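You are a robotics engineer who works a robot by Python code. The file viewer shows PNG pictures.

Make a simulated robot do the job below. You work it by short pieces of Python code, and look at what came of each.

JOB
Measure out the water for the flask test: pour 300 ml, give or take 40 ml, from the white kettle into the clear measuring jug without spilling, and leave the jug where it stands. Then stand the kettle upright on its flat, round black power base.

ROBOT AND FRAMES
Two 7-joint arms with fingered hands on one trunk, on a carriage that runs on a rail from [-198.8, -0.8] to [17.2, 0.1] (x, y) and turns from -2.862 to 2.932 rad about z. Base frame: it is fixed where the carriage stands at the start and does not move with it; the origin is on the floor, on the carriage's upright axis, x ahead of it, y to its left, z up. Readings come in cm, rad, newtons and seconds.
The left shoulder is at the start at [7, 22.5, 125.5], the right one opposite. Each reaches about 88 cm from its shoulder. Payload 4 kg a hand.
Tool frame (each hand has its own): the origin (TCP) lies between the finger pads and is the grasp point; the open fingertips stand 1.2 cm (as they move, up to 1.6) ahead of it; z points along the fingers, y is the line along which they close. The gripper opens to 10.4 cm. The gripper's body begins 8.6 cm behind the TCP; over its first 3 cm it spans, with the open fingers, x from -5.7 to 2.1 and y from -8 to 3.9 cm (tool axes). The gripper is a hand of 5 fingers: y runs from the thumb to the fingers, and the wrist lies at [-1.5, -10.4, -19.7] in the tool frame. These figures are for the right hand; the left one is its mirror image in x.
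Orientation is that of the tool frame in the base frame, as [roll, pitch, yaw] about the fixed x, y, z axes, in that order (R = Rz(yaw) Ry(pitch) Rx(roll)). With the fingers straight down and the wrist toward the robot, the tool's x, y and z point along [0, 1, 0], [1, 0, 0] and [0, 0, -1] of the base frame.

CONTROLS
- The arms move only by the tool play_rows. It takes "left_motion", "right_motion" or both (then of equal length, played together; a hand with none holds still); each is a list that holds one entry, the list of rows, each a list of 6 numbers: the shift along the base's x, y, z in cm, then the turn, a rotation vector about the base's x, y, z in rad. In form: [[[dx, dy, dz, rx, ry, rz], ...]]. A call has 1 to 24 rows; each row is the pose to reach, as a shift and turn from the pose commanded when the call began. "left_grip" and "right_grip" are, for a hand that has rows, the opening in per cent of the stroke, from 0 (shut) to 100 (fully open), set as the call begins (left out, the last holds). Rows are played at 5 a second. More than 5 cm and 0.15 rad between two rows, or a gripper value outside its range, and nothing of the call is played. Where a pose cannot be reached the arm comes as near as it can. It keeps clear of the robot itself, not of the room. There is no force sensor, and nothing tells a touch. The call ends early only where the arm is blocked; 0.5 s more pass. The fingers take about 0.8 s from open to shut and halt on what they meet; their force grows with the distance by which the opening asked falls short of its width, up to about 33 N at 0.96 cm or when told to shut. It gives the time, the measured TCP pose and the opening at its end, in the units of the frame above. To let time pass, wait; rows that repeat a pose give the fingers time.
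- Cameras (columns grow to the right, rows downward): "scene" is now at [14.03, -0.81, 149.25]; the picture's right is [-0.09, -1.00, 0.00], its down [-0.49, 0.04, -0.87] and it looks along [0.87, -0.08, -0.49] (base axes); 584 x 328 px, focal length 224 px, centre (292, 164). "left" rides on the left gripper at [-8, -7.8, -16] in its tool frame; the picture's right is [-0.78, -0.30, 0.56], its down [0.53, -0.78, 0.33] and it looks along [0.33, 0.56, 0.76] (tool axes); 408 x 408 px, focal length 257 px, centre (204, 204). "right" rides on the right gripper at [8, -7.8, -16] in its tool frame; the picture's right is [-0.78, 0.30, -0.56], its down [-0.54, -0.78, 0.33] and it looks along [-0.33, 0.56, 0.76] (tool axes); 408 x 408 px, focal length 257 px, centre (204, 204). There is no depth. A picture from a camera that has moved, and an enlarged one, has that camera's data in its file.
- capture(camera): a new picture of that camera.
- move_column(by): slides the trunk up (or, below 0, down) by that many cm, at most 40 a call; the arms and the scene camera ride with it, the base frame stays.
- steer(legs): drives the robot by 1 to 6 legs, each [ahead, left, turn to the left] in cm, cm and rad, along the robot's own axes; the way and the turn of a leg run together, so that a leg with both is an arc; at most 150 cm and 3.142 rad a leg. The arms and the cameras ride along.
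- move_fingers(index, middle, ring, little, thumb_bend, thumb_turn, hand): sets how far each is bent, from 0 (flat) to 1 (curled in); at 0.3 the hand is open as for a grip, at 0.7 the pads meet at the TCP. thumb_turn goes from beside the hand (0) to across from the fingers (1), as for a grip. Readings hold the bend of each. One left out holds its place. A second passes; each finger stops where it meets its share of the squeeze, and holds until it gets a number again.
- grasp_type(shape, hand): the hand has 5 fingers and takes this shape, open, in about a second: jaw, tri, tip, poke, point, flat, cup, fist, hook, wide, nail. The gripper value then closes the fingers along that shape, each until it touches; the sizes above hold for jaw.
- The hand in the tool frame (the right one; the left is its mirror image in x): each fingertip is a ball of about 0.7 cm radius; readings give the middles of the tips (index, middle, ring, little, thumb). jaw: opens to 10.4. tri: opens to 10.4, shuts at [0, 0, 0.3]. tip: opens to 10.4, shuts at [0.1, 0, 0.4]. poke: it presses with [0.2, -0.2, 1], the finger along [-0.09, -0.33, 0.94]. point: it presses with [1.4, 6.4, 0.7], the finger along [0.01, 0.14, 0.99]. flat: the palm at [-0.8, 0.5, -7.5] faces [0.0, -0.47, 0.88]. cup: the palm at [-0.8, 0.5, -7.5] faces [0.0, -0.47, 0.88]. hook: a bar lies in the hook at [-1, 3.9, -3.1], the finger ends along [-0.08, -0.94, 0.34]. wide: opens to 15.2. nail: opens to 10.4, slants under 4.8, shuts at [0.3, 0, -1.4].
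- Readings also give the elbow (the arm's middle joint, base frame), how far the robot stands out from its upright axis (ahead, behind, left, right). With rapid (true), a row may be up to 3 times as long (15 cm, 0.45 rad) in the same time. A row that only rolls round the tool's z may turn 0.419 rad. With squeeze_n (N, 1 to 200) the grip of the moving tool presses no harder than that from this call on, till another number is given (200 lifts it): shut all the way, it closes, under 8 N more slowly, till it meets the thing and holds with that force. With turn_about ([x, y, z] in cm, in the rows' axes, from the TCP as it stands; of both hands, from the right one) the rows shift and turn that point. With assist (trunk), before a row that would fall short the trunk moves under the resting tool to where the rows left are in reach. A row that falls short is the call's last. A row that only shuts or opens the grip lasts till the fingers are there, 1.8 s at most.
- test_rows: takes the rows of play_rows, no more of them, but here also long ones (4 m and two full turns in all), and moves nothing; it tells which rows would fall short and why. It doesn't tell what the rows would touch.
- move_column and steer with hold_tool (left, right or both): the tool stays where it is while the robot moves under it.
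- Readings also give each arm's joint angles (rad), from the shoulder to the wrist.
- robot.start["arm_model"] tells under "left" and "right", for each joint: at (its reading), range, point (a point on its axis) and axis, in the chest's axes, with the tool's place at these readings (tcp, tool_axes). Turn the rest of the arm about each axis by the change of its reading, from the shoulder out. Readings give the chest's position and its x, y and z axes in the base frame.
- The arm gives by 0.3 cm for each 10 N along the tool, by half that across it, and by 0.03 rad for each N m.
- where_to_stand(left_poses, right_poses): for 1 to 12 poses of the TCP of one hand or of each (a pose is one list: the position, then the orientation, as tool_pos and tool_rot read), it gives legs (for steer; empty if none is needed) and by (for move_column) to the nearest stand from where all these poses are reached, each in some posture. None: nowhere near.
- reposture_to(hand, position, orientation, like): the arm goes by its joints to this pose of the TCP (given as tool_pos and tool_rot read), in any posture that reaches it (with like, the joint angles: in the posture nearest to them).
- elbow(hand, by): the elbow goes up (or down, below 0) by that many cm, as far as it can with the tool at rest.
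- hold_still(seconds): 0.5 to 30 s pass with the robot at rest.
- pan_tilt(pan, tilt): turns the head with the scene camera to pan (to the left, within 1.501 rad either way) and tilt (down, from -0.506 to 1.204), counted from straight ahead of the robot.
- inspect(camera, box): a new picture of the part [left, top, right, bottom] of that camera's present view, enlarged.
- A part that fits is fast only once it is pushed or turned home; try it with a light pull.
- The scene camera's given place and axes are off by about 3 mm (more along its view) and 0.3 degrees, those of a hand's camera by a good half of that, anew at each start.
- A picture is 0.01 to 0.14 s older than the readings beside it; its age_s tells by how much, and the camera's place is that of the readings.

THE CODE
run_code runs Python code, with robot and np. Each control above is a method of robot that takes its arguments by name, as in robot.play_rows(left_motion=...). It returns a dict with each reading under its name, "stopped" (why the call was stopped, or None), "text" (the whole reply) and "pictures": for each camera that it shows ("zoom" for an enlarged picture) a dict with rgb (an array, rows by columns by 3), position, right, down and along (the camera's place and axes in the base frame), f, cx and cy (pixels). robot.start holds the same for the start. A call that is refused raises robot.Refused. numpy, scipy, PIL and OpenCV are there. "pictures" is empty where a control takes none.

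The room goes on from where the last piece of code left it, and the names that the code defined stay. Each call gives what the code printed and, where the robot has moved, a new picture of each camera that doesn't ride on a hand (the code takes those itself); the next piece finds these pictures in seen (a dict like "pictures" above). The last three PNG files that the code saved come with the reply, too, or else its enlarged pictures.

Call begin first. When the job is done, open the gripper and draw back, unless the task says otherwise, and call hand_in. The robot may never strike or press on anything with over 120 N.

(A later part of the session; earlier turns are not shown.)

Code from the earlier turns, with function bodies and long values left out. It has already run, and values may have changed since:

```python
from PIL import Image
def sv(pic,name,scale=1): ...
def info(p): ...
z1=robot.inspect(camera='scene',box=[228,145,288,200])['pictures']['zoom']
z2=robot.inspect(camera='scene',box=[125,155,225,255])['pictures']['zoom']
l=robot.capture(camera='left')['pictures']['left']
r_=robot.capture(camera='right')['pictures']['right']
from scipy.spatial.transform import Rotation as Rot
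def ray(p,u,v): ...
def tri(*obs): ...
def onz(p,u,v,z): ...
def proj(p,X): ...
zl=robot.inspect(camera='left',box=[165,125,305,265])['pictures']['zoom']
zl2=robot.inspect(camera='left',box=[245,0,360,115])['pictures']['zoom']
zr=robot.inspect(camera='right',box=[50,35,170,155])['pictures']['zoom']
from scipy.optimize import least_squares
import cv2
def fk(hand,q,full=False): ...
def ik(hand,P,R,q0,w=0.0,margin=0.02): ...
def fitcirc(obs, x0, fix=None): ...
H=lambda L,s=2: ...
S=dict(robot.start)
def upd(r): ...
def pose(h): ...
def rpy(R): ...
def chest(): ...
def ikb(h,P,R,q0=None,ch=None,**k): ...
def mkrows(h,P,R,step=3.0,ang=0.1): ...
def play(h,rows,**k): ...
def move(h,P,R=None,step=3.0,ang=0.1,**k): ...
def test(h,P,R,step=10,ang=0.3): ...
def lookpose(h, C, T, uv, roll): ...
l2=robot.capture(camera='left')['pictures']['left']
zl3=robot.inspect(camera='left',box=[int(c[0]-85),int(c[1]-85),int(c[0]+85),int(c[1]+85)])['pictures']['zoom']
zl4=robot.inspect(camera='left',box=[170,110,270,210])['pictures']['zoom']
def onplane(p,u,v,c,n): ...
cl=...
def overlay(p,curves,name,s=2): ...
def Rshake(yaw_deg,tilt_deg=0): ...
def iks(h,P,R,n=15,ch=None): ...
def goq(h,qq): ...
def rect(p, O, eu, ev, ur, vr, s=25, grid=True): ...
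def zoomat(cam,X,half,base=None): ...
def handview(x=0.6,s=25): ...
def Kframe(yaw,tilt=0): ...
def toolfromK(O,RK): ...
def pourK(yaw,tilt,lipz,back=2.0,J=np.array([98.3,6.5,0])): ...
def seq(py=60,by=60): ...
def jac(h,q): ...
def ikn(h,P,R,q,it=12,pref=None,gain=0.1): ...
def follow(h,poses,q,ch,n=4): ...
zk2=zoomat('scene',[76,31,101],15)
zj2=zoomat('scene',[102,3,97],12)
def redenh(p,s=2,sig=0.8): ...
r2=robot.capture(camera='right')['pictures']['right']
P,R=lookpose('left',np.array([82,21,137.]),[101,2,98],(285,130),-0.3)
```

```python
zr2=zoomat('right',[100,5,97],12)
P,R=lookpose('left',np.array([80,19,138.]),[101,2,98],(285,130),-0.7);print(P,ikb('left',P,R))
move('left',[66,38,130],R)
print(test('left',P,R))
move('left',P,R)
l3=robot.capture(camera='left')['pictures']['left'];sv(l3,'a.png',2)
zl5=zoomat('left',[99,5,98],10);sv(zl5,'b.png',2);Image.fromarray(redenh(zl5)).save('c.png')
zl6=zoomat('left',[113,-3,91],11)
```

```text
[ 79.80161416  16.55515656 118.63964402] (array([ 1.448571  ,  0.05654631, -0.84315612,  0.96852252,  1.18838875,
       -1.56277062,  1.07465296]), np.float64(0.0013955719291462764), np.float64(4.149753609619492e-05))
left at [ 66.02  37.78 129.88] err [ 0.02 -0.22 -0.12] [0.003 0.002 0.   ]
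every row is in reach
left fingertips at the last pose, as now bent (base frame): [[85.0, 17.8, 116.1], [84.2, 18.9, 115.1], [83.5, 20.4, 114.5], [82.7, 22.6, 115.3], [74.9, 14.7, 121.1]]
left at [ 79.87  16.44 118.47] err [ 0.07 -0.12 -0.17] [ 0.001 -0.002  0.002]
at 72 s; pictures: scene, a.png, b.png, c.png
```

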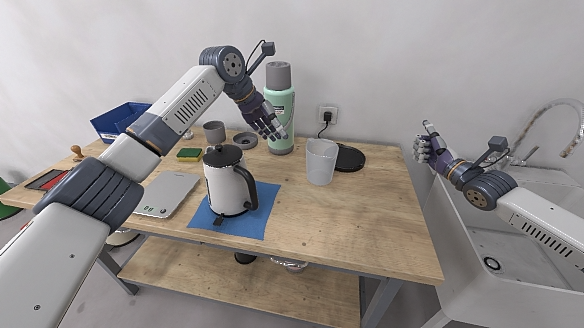

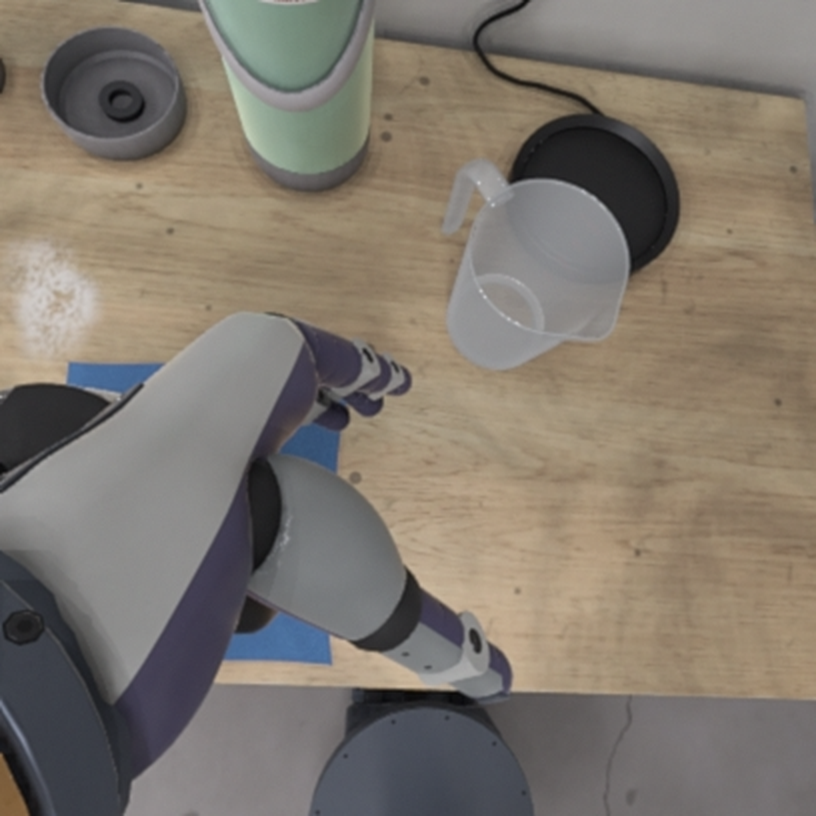

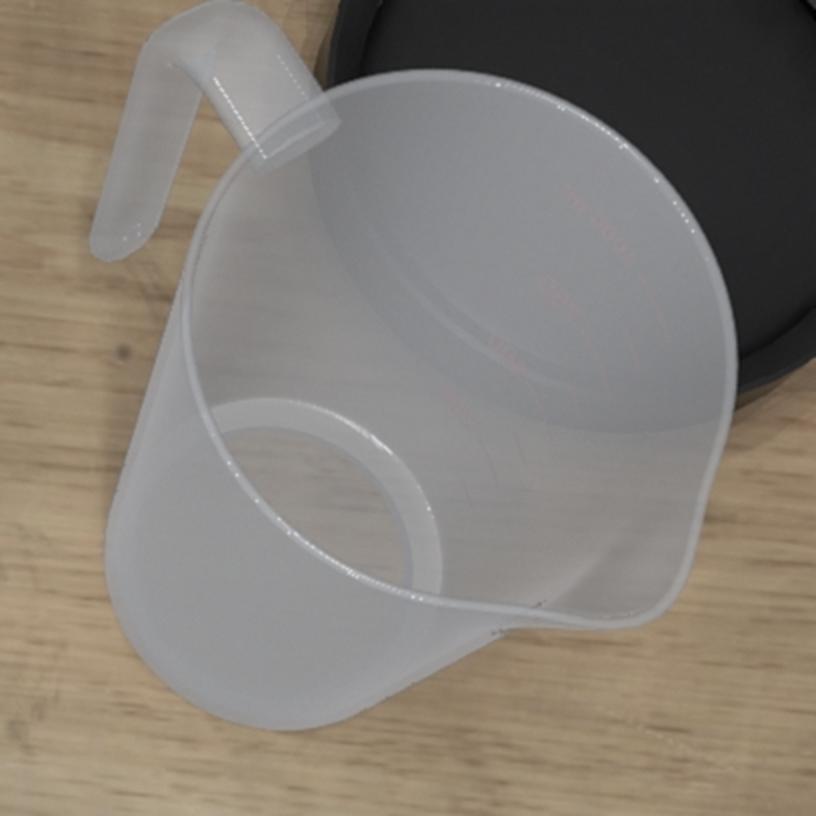

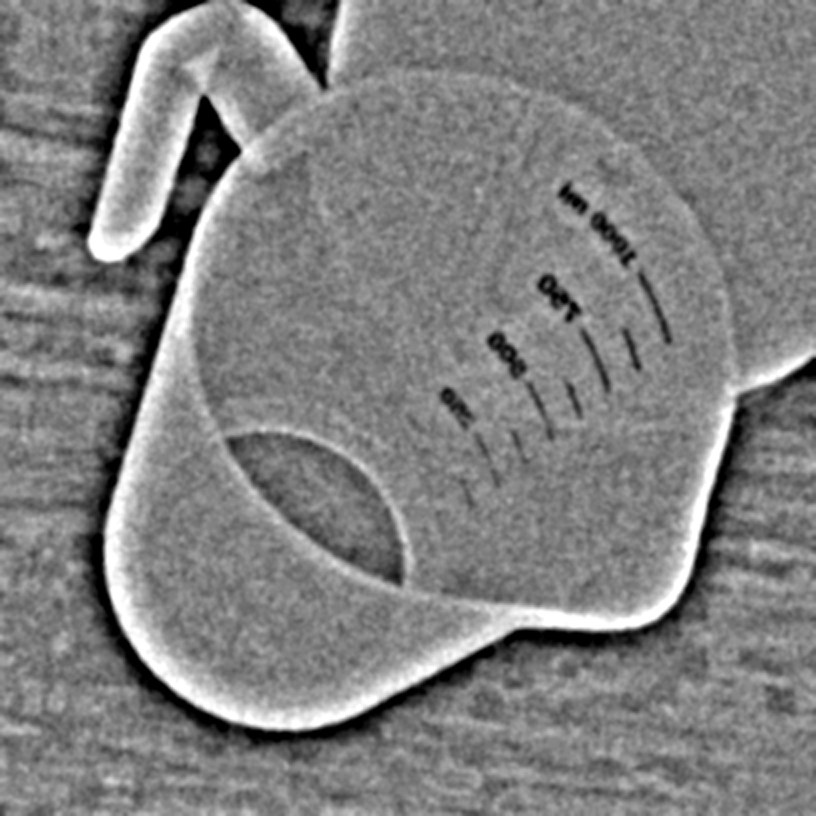

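```python
sv(zl6,'a.png',2);sv(zr2,'b.png',2)
zb=zoomat('scene',[108,0,93],14);sv(zb,'c.png',2)
```

```text
at 72 s; pictures: a.png, b.png, c.png
```

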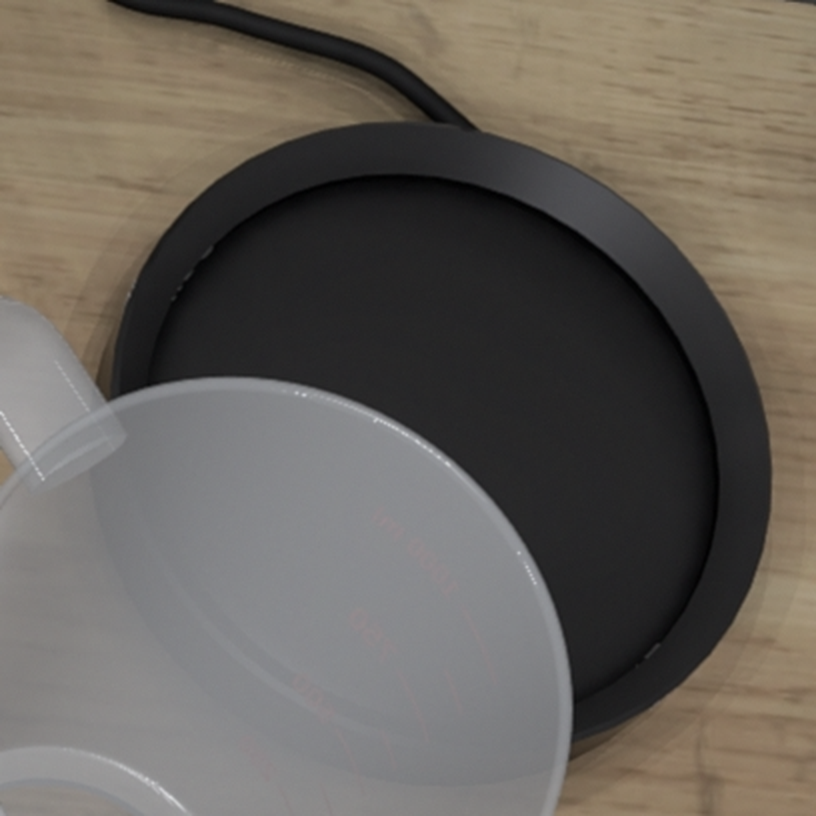

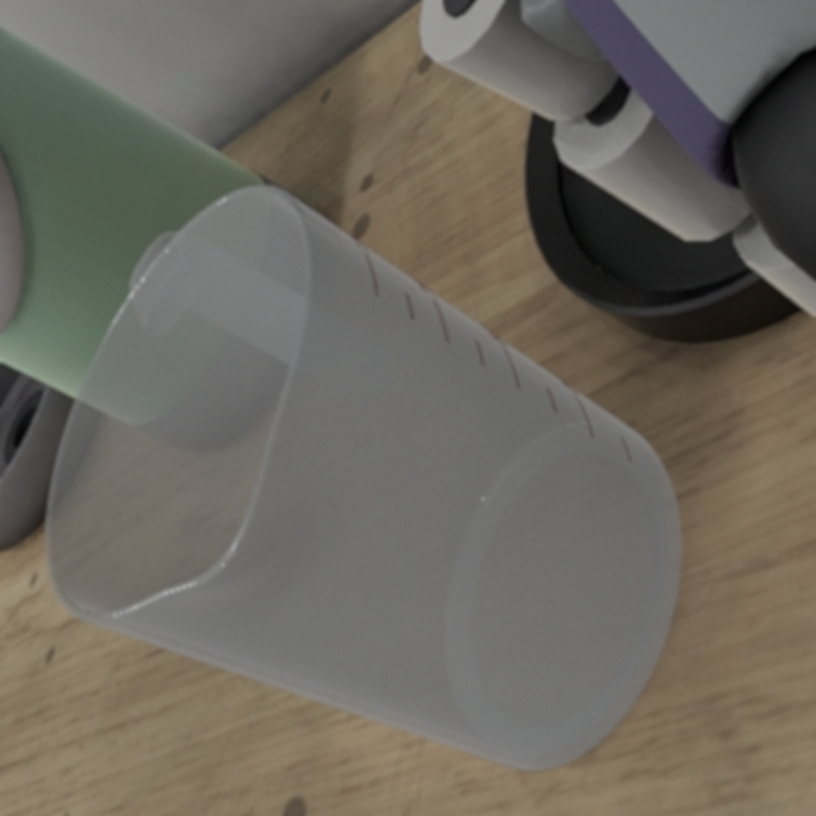

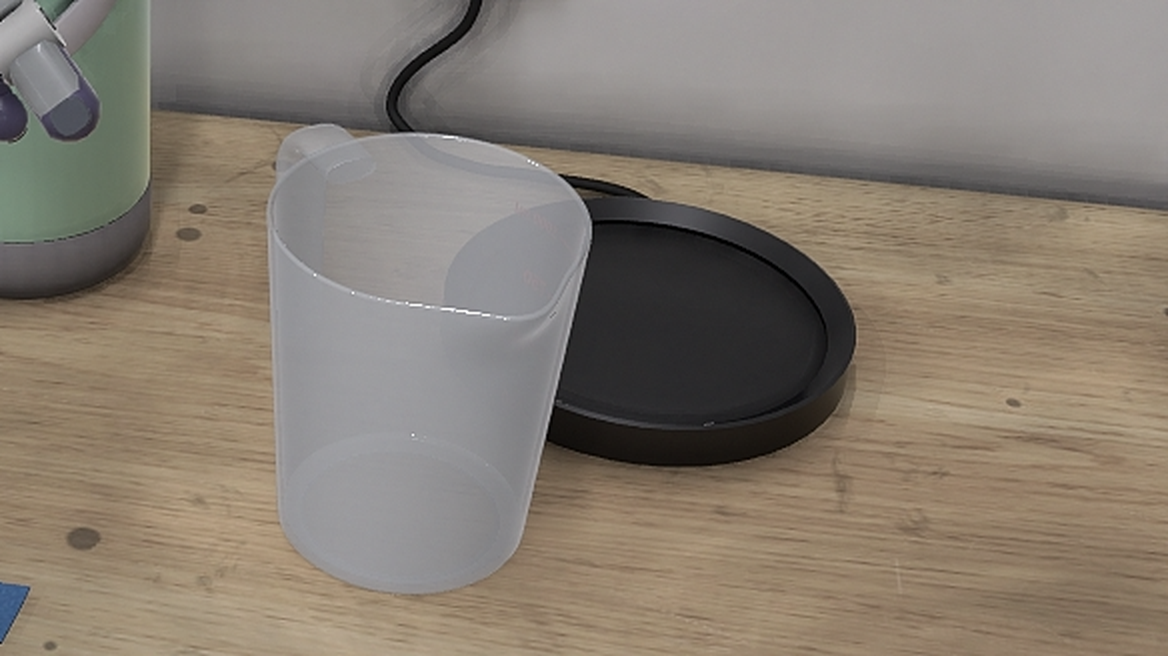

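```python
PIC={'z1':(z1,'scene',0),'z2':(z2,'scene',0),'zk2':(zk2,'scene',1),'zj2':(zj2,'scene',1),'zb':(zb,'scene',2),
 'l':(l,'left',3),'zl':(zl,'left',3),'zl2':(zl2,'left',3),'l2':(l2,'left',4),'zl3':(zl3,'left',4),'zl4':(zl4,'left',4),'l3':(l3,'left',5),'zl5':(zl5,'left',5),'zl6':(zl6,'left',5),
 'r_':(r_,'right',6),'zr':(zr,'right',6),'r2':(r2,'right',7),'zr2':(zr2,'right',7)}
TP={'A':([93.9,18.9],{'z2':(941,264),'zk2':(931,297),'zj2':(99,568),'z1':(243,600),'l':(551,246),'r_':(44,184),'r2':(398,739),'zb':(83,538)}),
'B':([80.5,19],{'z2':(906,391),'zk2':(874,450),'l':(598,313),'zl':(781,183),'l3':(355,477),'zl3':(603,338)}),
'C':([116,16],{'z1':(331,256),'zj2':(226,201),'zr':(217,75),'l3':(388,116),'zk2':(1010,65),'zb':(197,209),'zr2':(367,181),'z2':(988,75)}),
'D':([114,16],{'z1':(322,282),'zj2':(216,229),'zr':(186,99),'l3':(386,135),'zk2':(1004,82),'zb':(188,234),'zr2':(362,224),'z2':(984,90)}),
'cFR':([89,20],{'z2':(910,297),'zk2':(892,331),'l':(553,271),'zl':(651,58),'zj2':(40,622),'zb':(29,587),'r2':(383,783)}),
'cNR':([65,20],{'z2':(836,613),'l':(673,429),'l3':(331,663)}),
'cNL':([65,43],{'zk2':(237,623),'l':(464,546),'l2':(789,499)}),
'cFL':([89,43],{'l2':(521,484),'l3':(69,363)}),
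'T':([70,50],{'z2':(101,594),'zk2':(77,510),'l2':(679,652)},92.5),
'knob':([79,36],{'z2':(478,95),'zk2':(462,64),'zl':(109,213)},112.5),
'sw1':([66,36],{'z2':(486,588),'zl':(553,714),'l2':(775,346),'zk2':(418,601)},92.5),
't1000':([101,2],{'zl5':(669,343),'zr2':(378,295),'zl2':(525,117)},102),
't875':([101,2],{'zl5':(638,370),'zr2':(413,318),'zl2':(535,159)},101),
't750':([101,2],{'zl5':(608,391),'zr2':(448,342),'zl2':(539,200)},99),
't625':([101,2],{'zl5':(580,417),'zr2':(483,365),'zl2':(543,240)},98),
't500':([101,2],{'zl5':(552,439),'zr2':(519,388)},97),
't375':([101,2],{'zl5':(525,463),'zr2':(556,412)},95),
't250':([101,2],{'zl5':(497,485),'zr2':(593,436)},94),
't125':([101,2],{'zl5':(472,508),'zr2':(631,460)},92)}
CI={'jrim':([98.3,6.5,104,5.9],{'z1':[(391,195),(420,150),(480,118),(580,104),(660,116),(715,145),(420,237),(480,258)],
  'zl2':[(155,320),(170,255),(230,165),(320,92),(420,52),(490,39),(545,58),(180,378),(250,398),(330,380)],
  'zr':[(85,210),(110,155),(180,127),(270,138),(350,172),(430,242),(470,310),(478,360),(100,285)],
  'zl5':[(184,310),(205,215),(330,92),(430,71),(540,90),(640,152),(710,250),(736,360),(200,410),(260,505),(340,568)],
  'zb':[(269,212),(290,170),(360,138),(430,134),(510,151),(575,190),(300,263),(350,292)],
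  'zr2':[(48,530),(70,420),(130,300),(200,215),(260,187),(300,210),(310,290),(70,607)]}),
'jbot':([98.2,6.5,90.2,5.0],{'z1':[(462,548),(500,578),(580,593),(660,578),(715,535)],'zl2':[(360,683),(420,697),(500,679),(580,628),(628,560)],
  'zr':[(66,545),(100,598),(170,645),(250,661),(310,648)],'zl5':[(107,570),(140,655),(210,715),(290,730),(350,717)],'zb':[(285,535),(330,575),(410,594),(480,580),(515,550)],
  'zr2':[(665,470),(682,545),(660,650),(600,738),(540,770)]}),
'bout':([113.3,-2.8,91.5,9.1],{'z1':[(735,184),(830,172),(930,186),(1005,222),(1034,275),(1000,332),(920,370),(820,386),(735,383)],
  'zr':[(480,299),(560,305),(650,348),(730,418),(778,500),(775,580),(720,635),(650,653),(560,632),(480,575),(420,500)],
  'zl6':[(112,390),(150,262),(250,162),(400,122),(540,150),(680,255),(755,380),(771,490),(745,600),(680,685),(600,730)],
  'zb':[(600,197),(690,204),(780,235),(840,285),(856,335),(830,390),(770,422),(680,431),(560,410)]}),
'bin':([113.3,-2.8,91,7.9],{'z1':[(735,210),(830,195),(920,208),(985,240),(1010,280)],
  'zr':[(485,330),(560,332),(640,372),(710,436),(752,510),(752,575)],
  'zl6':[(148,380),(190,275),(280,200),(400,174),(520,200),(630,278),(700,380),(719,480),(700,590),(640,667)],
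  'zb':[(600,223),(690,228),(770,258),(815,300),(827,340)]}),
'bbot':([113.3,-2.8,90,9.1],{'z1':[(735,421),(820,426),(920,410),(1000,368),(1030,325)],'zr':[(405,530),(460,595),(550,655),(640,677),(720,658)],'zb':[(550,442),(610,459),(690,465),(770,453),(830,418)],'zr2':[(640,331),(700,341),(770,326)]}),
'klid':([78.4,34.9,110,5.9],{'z2':[(374,175),(400,203),(460,213),(540,198),(615,155),(640,115),(610,87),(560,80)],
  'zl':[(100,160),(150,105),(240,75),(310,98),(350,160),(335,280),(290,345),(245,385)],'zl3':[(222,228),(222,280),(185,375),(125,475),(70,548)],
  'zk2':[(351,150),(380,190),(450,208),(540,196),(612,150),(626,105),(600,70),(530,49)]}),
'kbot':([78.5,34.9,90.8,8],{'z2':[(455,512),(490,537),(570,542),(650,520),(725,470)],'zl':[(390,635),(450,637),(510,625),(580,585),(630,520),(649,450)],
  'zl3':[(765,640),(735,715),(700,770),(660,812),(768,550)],'zk2':[(410,510),(450,544),(530,557),(610,543),(668,508)]})}
cams=['scene','left','right']
def corr(p,m,e=None):
    A=np.c_[p['right'],p['down'],p['along']]
    m=m if e is None else m+e
    A2=A@Rot.from_rotvec(m[3:]).as_matrix();o=dict(p)
    o['position']=np.array(p['position'])+A@m[:3];o['right'],o['down'],o['along']=A2.T
    return o
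x0=[np.zeros(18),np.zeros(48),[90.3]]
for k,v in TP.items(): x0.append(v[0]+[v[2] if len(v)>2 else 90.3])
for k,v in CI.items(): x0.append(v[0])
x0=np.concatenate(x0).astype(float)
def unpack(x):
    M=x[:18].reshape(3,6);E=x[18:66].reshape(8,6);zt=x[66];i=67;T={};Cc={}
    for k in TP:T[k]=x[i:i+3];i+=3
    for k in CI:Cc[k]=x[i:i+4];i+=4
    return M,E,zt,T,Cc
def res(x):
    M,E,zt,T,Cc=unpack(x);e=[]
    PP={k:corr(p,M[cams.index(c)],E[g]) for k,(p,c,g) in PIC.items()}
    e+=list((M/np.array([[.25,.25,.4,.004,.004,.004],[.15,.15,.2,.003,.003,.003],[.15,.15,.2,.003,.003,.003]])).ravel())
    e+=list((E/np.array([.08,.08,.08,.002,.002,.002])).ravel())
    for k,v in TP.items():
        for n,(u,w) in v[1].items():
            p=PP[n];d=(T[k]-p['position'])@p['along'];sg=max(0.05*p['f']/d,0.6)
            e+=list((proj(p,T[k])[0]-[u/2,w/2])/sg)
        if len(v)==2: e.append((T[k][2]-zt-(0.1 if k[0]=='c' else 0))/(0.15 if k[0]=='c' else 0.02))
    th=np.linspace(0,2*np.pi,361)
    for k,v in CI.items():
        c=Cc[k]
        for n,pts in v[1].items():
            p=PP[n];pts=np.array(pts)/2
            D=p['along']+np.outer((pts[:,0]-p['cx'])/p['f'],p['right'])+np.outer((pts[:,1]-p['cy'])/p['f'],p['down'])
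            X=p['position']+D*((c[2]-p['position'][2])/D[:,2])[:,None]
            rv=X[:,:2]-c[:2];rr=np.linalg.norm(rv,axis=1);rv/=rr[:,None]
            sc=np.sqrt(1+((rv*D[:,:2]).sum(1)/D[:,2])**2)
            e+=list((rr-c[3])/sc/0.08)
    return np.array(e)
s=least_squares(res,x0,loss='soft_l1',max_nfev=25,x_scale='jac')
M,E,zt,T,Cc=unpack(s.x);print('rms',np.sqrt(np.mean(s.fun**2)),'table',zt);print(np.round(M,4));print(np.round(E,3))
for k in T:print(k,np.round(T[k],2))
for k in Cc:print(k,np.round(Cc[k],2))
```

```text
rms 0.9045619538175944 table 90.04931076836183
[[ 0.0851  0.0408 -0.097   0.0011  0.0016  0.0004]
 [-0.111  -0.102   0.0239 -0.0009 -0.0023 -0.0014]
 [-0.0594 -0.046  -0.0113 -0.0013 -0.003  -0.002 ]]
[[-0.006  0.017 -0.055  0.001  0.001 -0.   ]
 [-0.005  0.02  -0.002  0.001  0.001 -0.   ]
 [ 0.062 -0.008  0.044 -0.     0.001  0.001]
 [-0.007 -0.113 -0.022  0.    -0.001 -0.   ]
 [-0.157  0.09  -0.017 -0.002 -0.001  0.002]
 [ 0.008 -0.068  0.035  0.    -0.001 -0.003]
 [-0.023  0.005 -0.066  0.     0.001 -0.   ]
 [-0.005 -0.027  0.064 -0.002 -0.007 -0.   ]]
A [93.83 18.88 90.05]
B [81.59 19.08 90.05]
C [119.01  18.83  90.04]
D [116.71  18.86  90.04]
cFR [90.32 20.28 90.24]
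cNR [65.62 19.76 90.13]
cNL [65.24 44.79 90.17]
cFL [89.83 45.35 90.22]
T [68.32 54.53 92.15]
knob [ 79.39  36.03 112.53]
sw1 [66.44 35.9  92.57]
t1000 [ 99.43   0.89 102.24]
t875 [ 99.38   0.95 100.93]
t750 [99.41  1.08 99.6 ]
t625 [99.38  1.18 98.26]
t500 [99.37  1.26 96.8 ]
t375 [99.34  1.34 95.31]
t250 [99.44  1.7  93.5 ]
t125 [99.29  1.53 92.14]
jrim [ 97.86   6.52 104.58   5.91]
jbot [97.91  6.51 90.21  5.02]
bout [111.99  -2.92  92.1    8.98]
bin [111.92  -2.92  91.49   7.95]
bbot [112.52  -2.73  90.12   9.37]
klid [ 78.88  34.95 109.96   5.9 ]
kbot [78.87 34.89 90.74  8.01]
at 72 s; pictures: none, as the robot has not moved
```

```python
MM={c:M[i] for i,c in enumerate(cams)}
PP={k:corr(p,M[cams.index(c)],E[g]) for k,(p,c,g) in PIC.items()}
KC=np.array([78.87,34.92,90.1]);J=np.array([97.9,6.5,0]);BC=np.array([112.05,-2.9,91.5])
cur=[]
for ph,col in((237,(255,0,0)),(239.5,(0,255,0)),(242,(0,255,255))):
    a=np.radians(ph);e=np.array([np.cos(a),np.sin(a),0]);n=np.cross([0,0,1],e)
    X=np.array([onplane(PP['zl3'],u,v,KC,n) for u,v in cl]);cur.append((X,col))
    print(ph,np.round(np.c_[(X-KC)@e,X[:,2]-KC[2]],2).tolist())
a=np.radians(239.5);e=np.array([np.cos(a),np.sin(a),0]);n=np.cross([0,0,1],e)
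for nm,pp,pts in(('inner','zl3',[(300,258),(335,185),(360,142),(390,128),(420,140),(520,205),(615,262),(632,295),(622,350),(595,410)]),('outer','zl3',[(232,226),(270,135),(310,78),(370,42),(410,36),(460,52),(550,120),(640,183),(690,225),(709,290),(698,355),(660,443)]),('body','zl3',[(310,265),(450,335),(590,408),(720,487)]),('lip','zl4',[(210,555),(365,562),(760,815)])):
    X=np.array([onplane(PP[pp],u/2,v/2,KC,n) for u,v in pts]);print(nm,np.round(np.c_[(X-KC)@e,X[:,2]-KC[2]],2).tolist())
overlay(PP['zl'],cur,'a.png');overlay(PP['zk2'],cur,'b.png')
P,R=lookpose('left',np.array([47,54,120.]),[74,28,102],(285,130),1.0)
move('left',[64,40,130]);move('left',[60,52,124],R)
print(test('left',P,R));move('left',P,R)
```

```text
237 [[6.17, 17.96], [8.46, 18.28], [9.95, 18.22], [11.04, 17.6], [11.57, 16.71], [11.86, 15.62], [12.01, 12.17], [12.31, 8.48], [12.16, 6.91], [11.54, 5.85], [10.06, 4.85], [7.78, 4.16]]
239.5 [[6.21, 17.87], [8.54, 18.16], [10.06, 18.08], [11.18, 17.43], [11.73, 16.53], [12.02, 15.41], [12.18, 11.91], [12.48, 8.16], [12.33, 6.57], [11.7, 5.51], [10.18, 4.55], [7.85, 3.92]]
242 [[6.26, 17.78], [8.64, 18.03], [10.2, 17.94], [11.35, 17.26], [11.91, 16.34], [12.21, 15.2], [12.37, 11.64], [12.68, 7.83], [12.52, 6.22], [11.87, 5.16], [10.31, 4.24], [7.94, 3.67]]
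inner [[6.38, 16.71], [8.51, 16.94], [9.79, 16.95], [10.55, 16.38], [10.78, 15.4], [11.04, 11.57], [11.4, 7.76], [10.97, 6.6], [9.56, 5.77], [7.69, 5.33]]
outer [[6.04, 19.01], [8.56, 19.37], [10.32, 19.19], [11.95, 18.2], [12.68, 17.27], [13.16, 15.74], [13.27, 12.23], [13.5, 8.56], [13.48, 6.28], [12.42, 4.36], [10.77, 3.29], [8.03, 2.53]]
body [[6.38, 16.33], [7.02, 11.2], [7.65, 5.53], [8.01, -0.5]]
lip [[-7.99, 19.53], [-6.76, 16.82], [-7.66, 6.49]]
left at [ 63.96  40.09 130.11] err [-0.04  0.09  0.11] [-0.003 -0.     0.001]
left at [ 59.91  52.31 123.97] err [-0.09  0.31 -0.03] [-0.001 -0.004 -0.003]
every row is in reach
left fingertips at the last pose, as now bent (base frame): [[67.2, 45.7, 113.9], [68.5, 46.6, 114.4], [69.6, 47.7, 115.4], [69.6, 49.0, 117.4], [61.9, 55.2, 109.6]]
left at [ 64.68  50.62 112.13] err [ 0.15 -0.2   0.1 ] [-0.002 -0.002  0.   ]
at 80 s; pictures: scene, a.png, b.png
```

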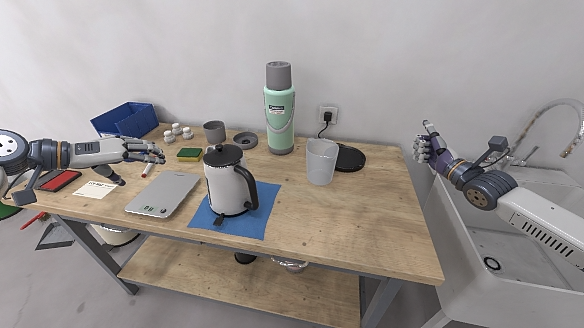

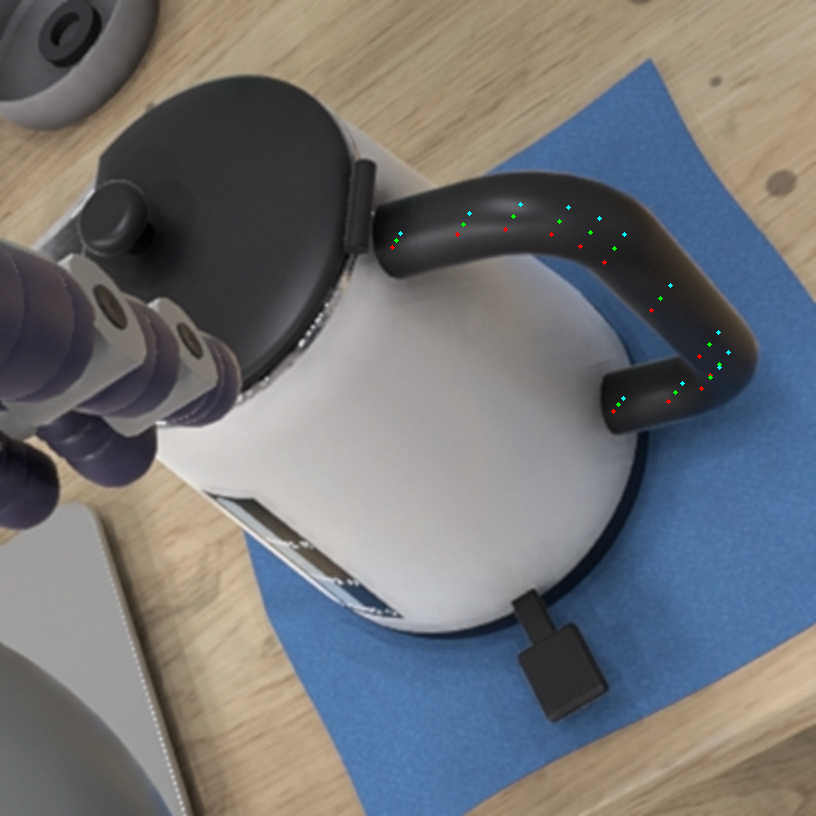

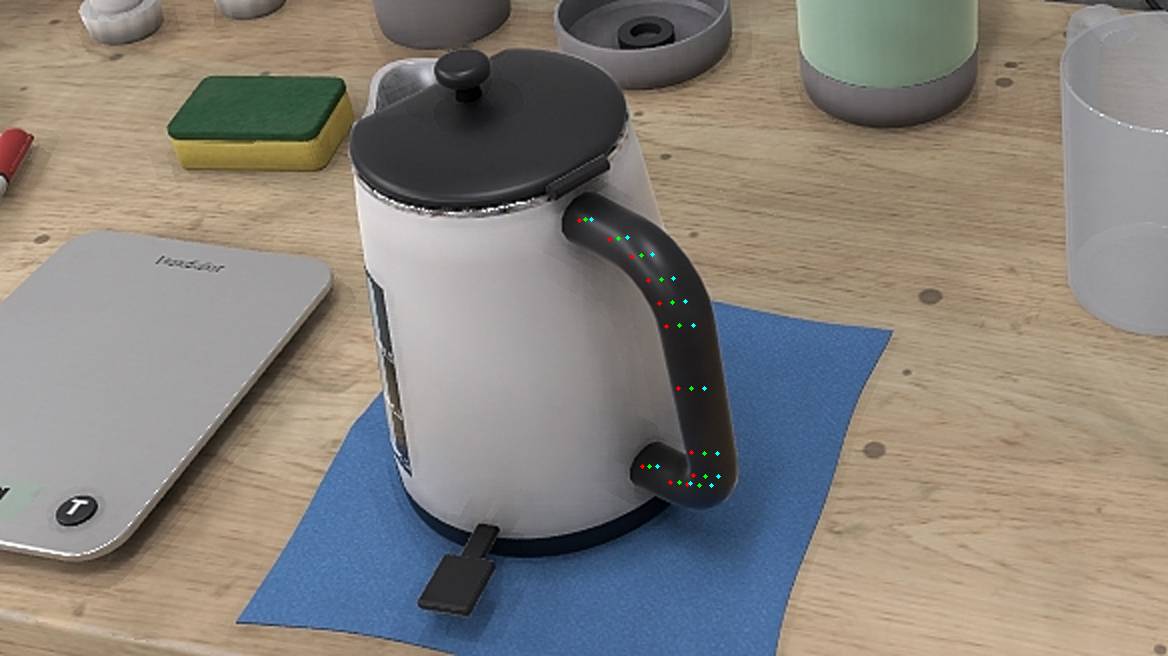

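```python
YAW=60.2
G_R=Rot.from_euler('Y',3.6,degrees=True).as_matrix()@Rshake(0)
G_P=np.array([-12.1,0,14.8])-G_R@np.array([0,0.6,-5.8])
LIP=np.array([8.0,0,19.5])
PG,RG=toolfromK(KC,Kframe(YAW));print(PG,np.round(RG,3))
fw=Kframe(YAW)[:,0]
move('right',[72,0,116],Rshake(62),right_grip=100);print(S['right_joint angles'],S['right_elbow'])
print(test('right',PG-fw*10,RG));print(test('right',PG,RG))
move('right',PG-fw*10,RG);print(S['right_joint angles'],S['right_elbow'],S['right_fingertips'],S['chest position'])
def zc(cam,X,half): return corr(zoomat(cam,X,half),MM[cam])
a=zc('left',PG-fw*8,12);sv(a,'a.png',2)
b=zc('scene',PG-fw*8,12);sv(b,'b.png',2)
```

```text
[ 75.21271692  29.74133047 104.53581499] [[ 0.031  0.868  0.496]
 [ 0.054 -0.497  0.866]
 [ 0.998  0.    -0.063]]
right at [7.2170e+01 3.0000e-02 1.1623e+02] err [0.17 0.03 0.23] [-0.    -0.002  0.004]
[-0.021, 0.353, -0.051, 2.431, 0.028, -0.813, 1.902] [35.34, -28.91, 94.11]
every row is in reach
right fingertips at the last pose, as now bent (base frame): [[72.2, 17.9, 105.2], [72.8, 18.3, 103.4], [72.0, 17.9, 101.6], [70.4, 17.1, 99.8], [72.4, 15.2, 109.5]]
every row is in reach
right fingertips at the last pose, as now bent (base frame): [[77.2, 26.6, 105.2], [77.7, 27.0, 103.4], [77.0, 26.6, 101.6], [75.3, 25.8, 99.8], [77.4, 23.9, 109.5]]
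right at [ 69.99  21.05 104.42] err [-0.25 -0.01 -0.12] [ 0.003 -0.002  0.002]
[0.19, 0.115, -0.719, 1.925, -0.876, -0.86, 2.494] [38.6, -18.14, 93.0] [[0.72, 3.28, -1.71], [-1.04, 3.61, -0.94], [-2.77, 3.01, -1.65], [-4.63, 2.11, -2.94], [4.85, 4.87, -4.21]] [15.72, 0.01, 126.02]
at 85 s; pictures: scene, a.png, b.png
```

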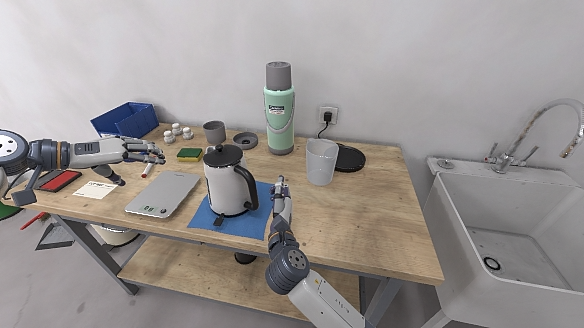

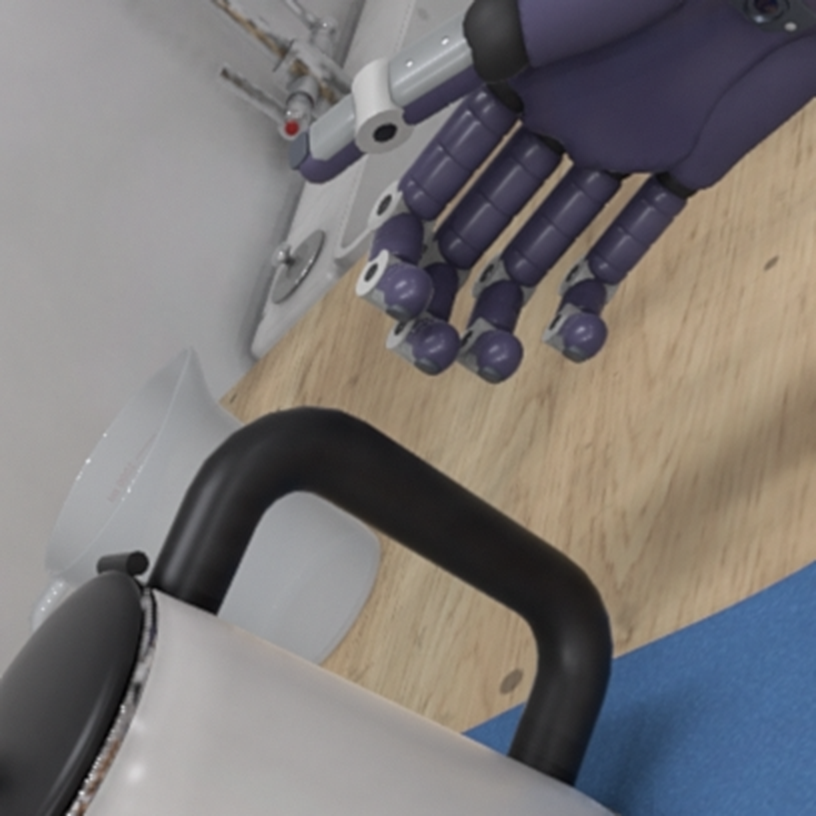

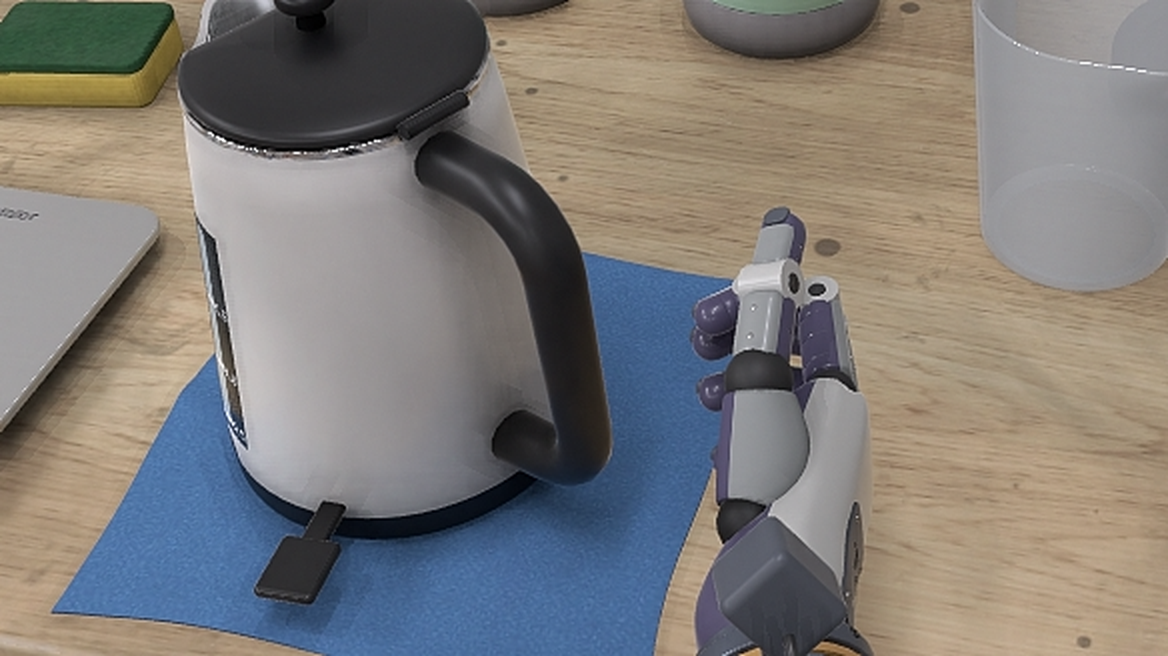

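```python
P,R=pose('right')
for nm,ua,ub in(('thumb mcp',(497,38),(760,372)),('index tip',(404,290),(716,317)),('little tip',(580,336),(712,392)),('thumb tip',(318,160),(784,226))):
    X,er=tri((a,ua[0]/2,ua[1]/2),(b,ub[0]/2,ub[1]/2));print(nm,np.round(R.T@(X-P),2),er)
HK=np.array([[-6.2,0,17.85],[-8.55,0,18.1],[-10.1,0,18.05],[-11.2,0,17.4],[-11.78,0,16.48],[-12.07,0,15.35],[-12.23,0,11.85],[-12.53,0,8.07],[-12.38,0,6.47],[-11.75,0,5.41],[-10.2,0,4.46],[-7.87,0,3.85]])
print(np.round((HK-G_P)@G_R,2))
tp=np.array(S['right_fingertips'])@R.T+P
cur=[(tp,(255,0,0)),(HK@Kframe(YAW).T+KC,(0,255,0))]
overlay(a,cur,'a.png');overlay(b,cur,'b.png')
```

```text
thumb mcp [ 3.25  0.55 -6.96] [0.15, 0.15]
index tip [ 1.09  3.34 -1.78] [0.02, 0.02]
little tip [-3.09  2.05 -2.17] [1.19, 1.19]
thumb tip [ 5.09  4.96 -4.02] [0.17, 0.17]
[[  3.41   0.6   -0.1 ]
 [  3.52   0.6   -2.46]
 [  3.37   0.6   -4.01]
 [  2.65   0.6   -5.07]
 [  1.7    0.6   -5.59]
 [  0.55   0.6   -5.8 ]
 [ -2.95   0.6   -5.74]
 [ -6.74   0.6   -5.81]
 [ -8.33   0.6   -5.56]
 [ -9.35   0.6   -4.86]
 [-10.2    0.6   -3.25]
 [-10.66   0.6   -0.89]]
at 85 s; pictures: a.png, b.png
```

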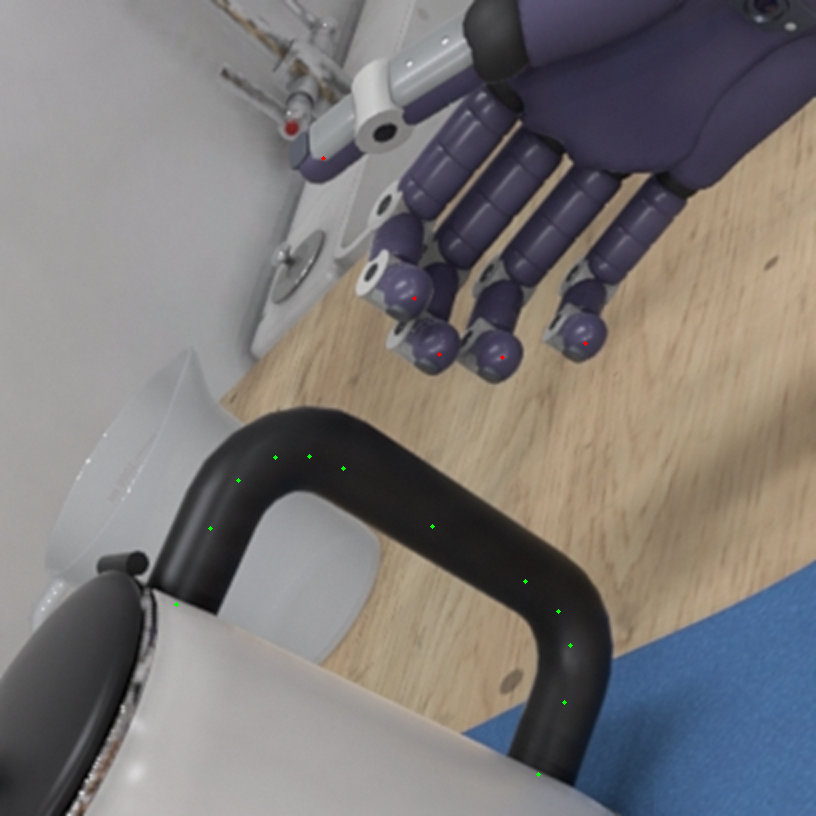

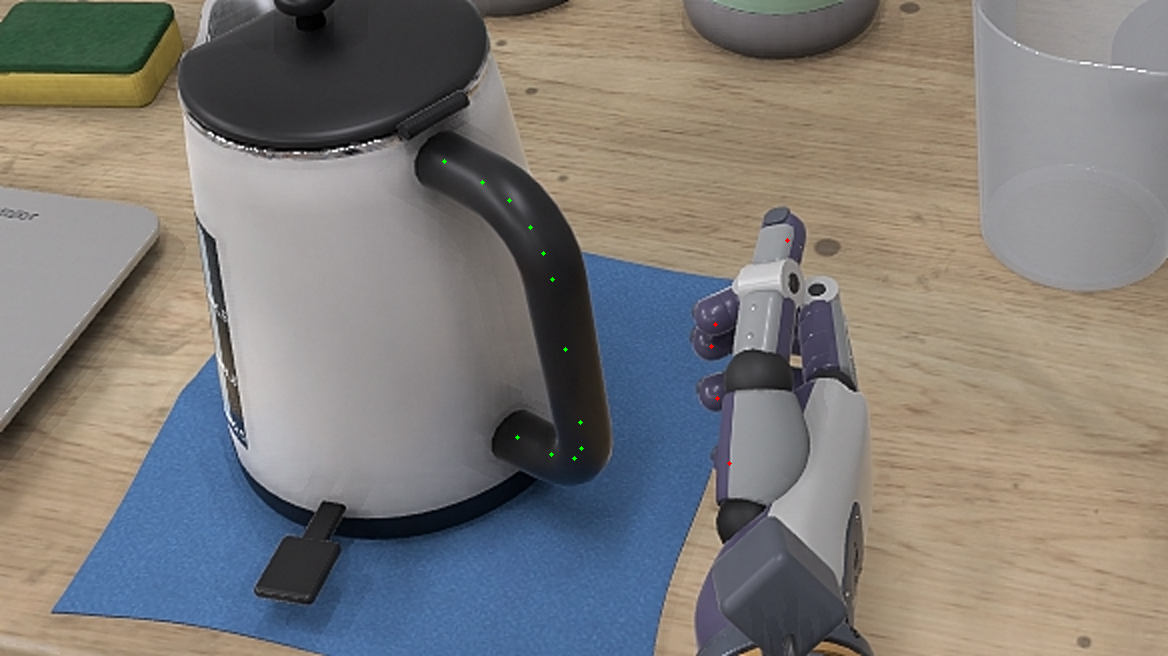

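```python
yt=RG[:,1]
move('right',PG-fw*6+yt*1.0,RG,step=1.5)
move('right',PG-fw*1.8+yt*1.0,RG,step=1.0)
move('right',PG-fw*0.8+yt*0.1,RG,step=0.5)
print(S['right_fingertips'],S['right_bend'])
cur=[(HK@Kframe(YAW).T+KC,(0,255,0))]
a=zc('left',PG-fw*4,10);overlay(a,cur,'a.png')
b=zc('scene',PG-fw*4,10);overlay(b,cur,'b.png')
c=zc('right',PG-fw*4,9);overlay(c,cur,'c.png')
```

```text
right at [ 73.26  23.89 104.37] err [ 0.16 -0.15 -0.17] [ 0.002 -0.001  0.002]
right at [ 75.34  27.81 104.66] err [0.15 0.13 0.12] [-0.001  0.006 -0.009]
right at [ 74.67  29.07 104.51] err [-0.23  0.07 -0.03] [-0.005 -0.001  0.004]
[[0.72, 3.28, -1.71], [-1.04, 3.61, -0.94], [-2.77, 3.01, -1.65], [-4.63, 2.11, -2.94], [4.85, 4.87, -4.21]] [0.59, 0.53, 0.58, 0.68, 0.77, 0.14]
at 89 s; pictures: scene, a.png, b.png, c.png
```

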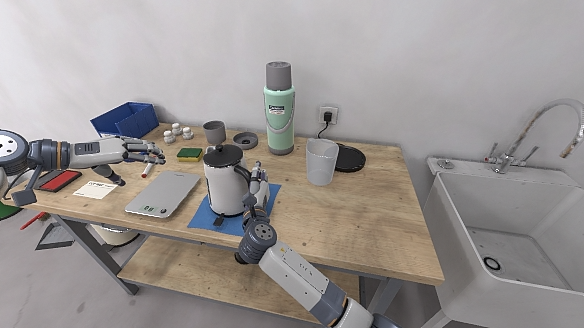

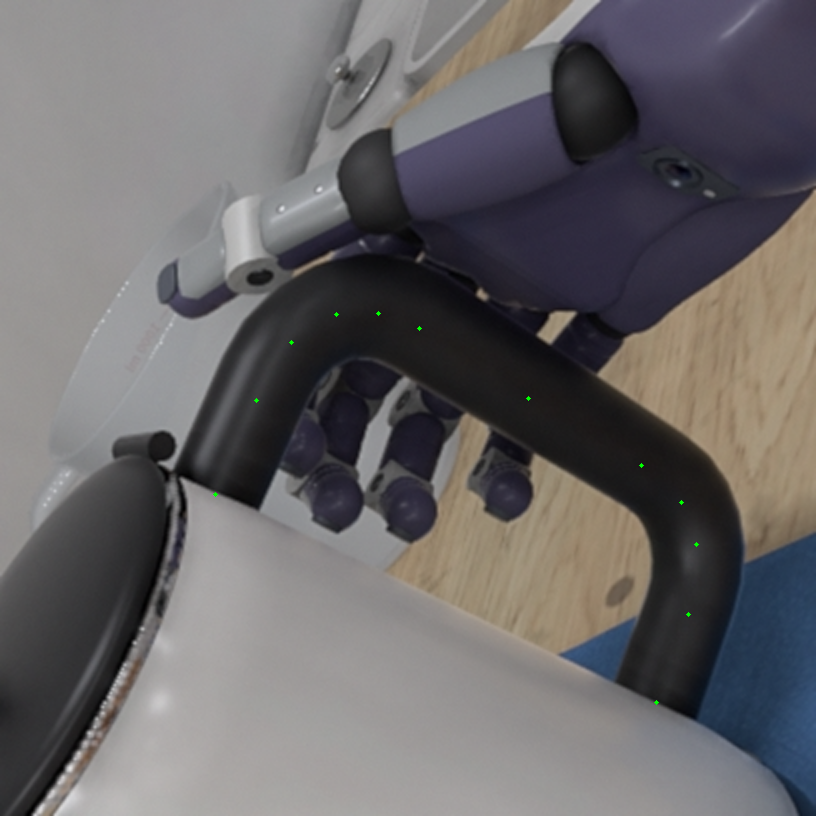

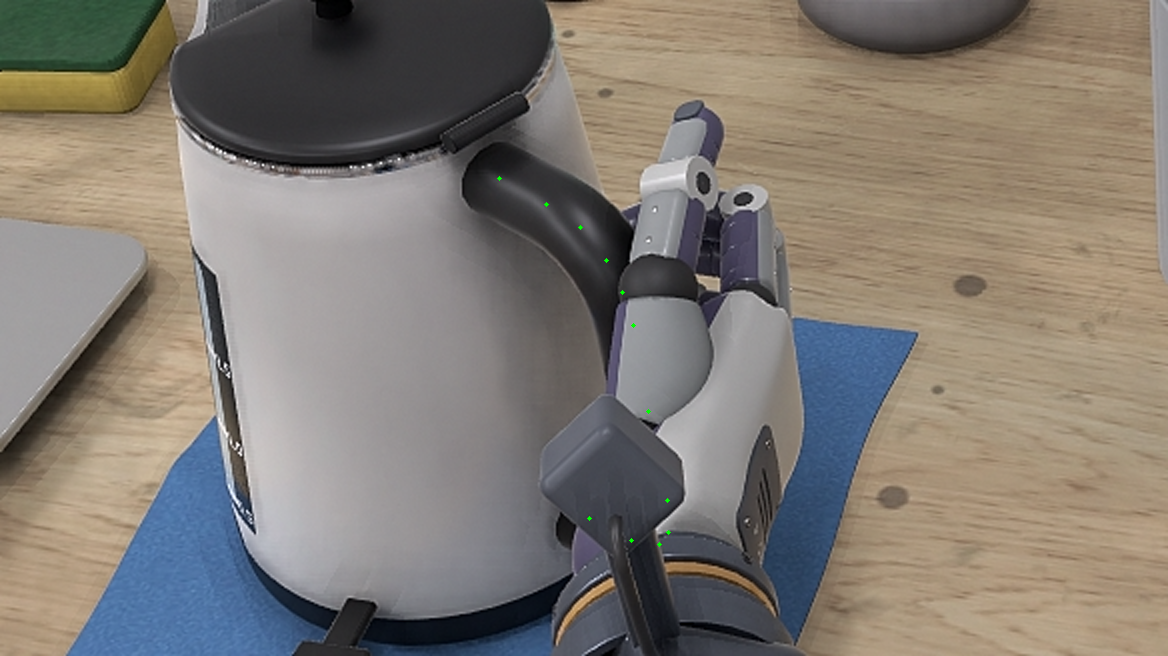

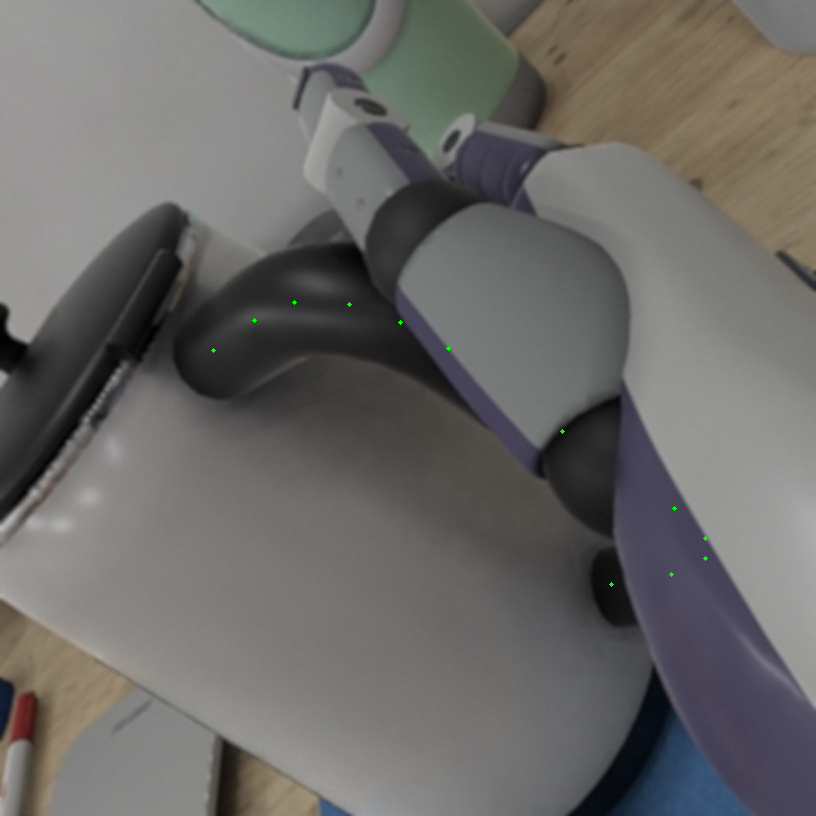

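```python
move('right',PG-fw*0.3+yt*0.2,RG,step=0.5)
for g in (60,30,0):
    r=play('right',[[0]*6]*3,right_grip=g);print(g,r['right_gripper_width'],r['right_bend'],r['right_fingertips'],r['right_tool_pos'])
r=upd(robot.hold_still(seconds=1));print(r['right_gripper_width'],r['right_bend'],r['right_fingertips'],r['right_tool_pos'])
a=zc('left',PG-fw*4,10);overlay(a,cur,'a.png')
b=zc('scene',PG-fw*4,12);overlay(b,cur,'b.png')
c=zc('right',PG-fw*4,9);overlay(c,cur,'c.png')
```

```text
right at [ 75.41  29.27 104.53] err [ 0.17 -0.11 -0.01] [ 0.003 -0.002  0.005]
60 2.44 [0.78, 0.76, 0.77, 0.78, 0.81, 0.13] [[0.67, 1.36, -3.02], [-1.05, 1.46, -2.33], [-2.72, 1.21, -2.87], [-4.5, 0.85, -4.0], [4.32, 5.09, -4.26]] [75.41, 29.3, 104.43]
30 1.56 [0.86, 0.86, 0.84, 0.79, 0.74, 0.13] [[0.75, 0.59, -3.97], [-0.98, 0.48, -3.84], [-2.67, 0.32, -4.0], [-4.51, 0.58, -4.08], [5.1, 4.79, -4.25]] [75.34, 29.4, 104.61]
0 1.25 [0.88, 0.89, 0.86, 0.81, 0.74, 0.12] [[0.65, 0.38, -4.26], [-0.96, 0.33, -4.31], [-2.69, 0.26, -4.29], [-4.4, 0.48, -4.33], [5.1, 4.8, -4.17]] [75.48, 29.59, 104.62]
1.17 [0.89, 0.9, 0.87, 0.81, 0.74, 0.12] [[0.65, 0.38, -4.26], [-1.01, 0.2, -4.29], [-2.7, 0.11, -4.44], [-4.45, 0.45, -4.49], [5.1, 4.8, -4.17]] [75.52, 29.62, 104.64]
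at 95 s; pictures: scene, a.png, b.png, c.png
```

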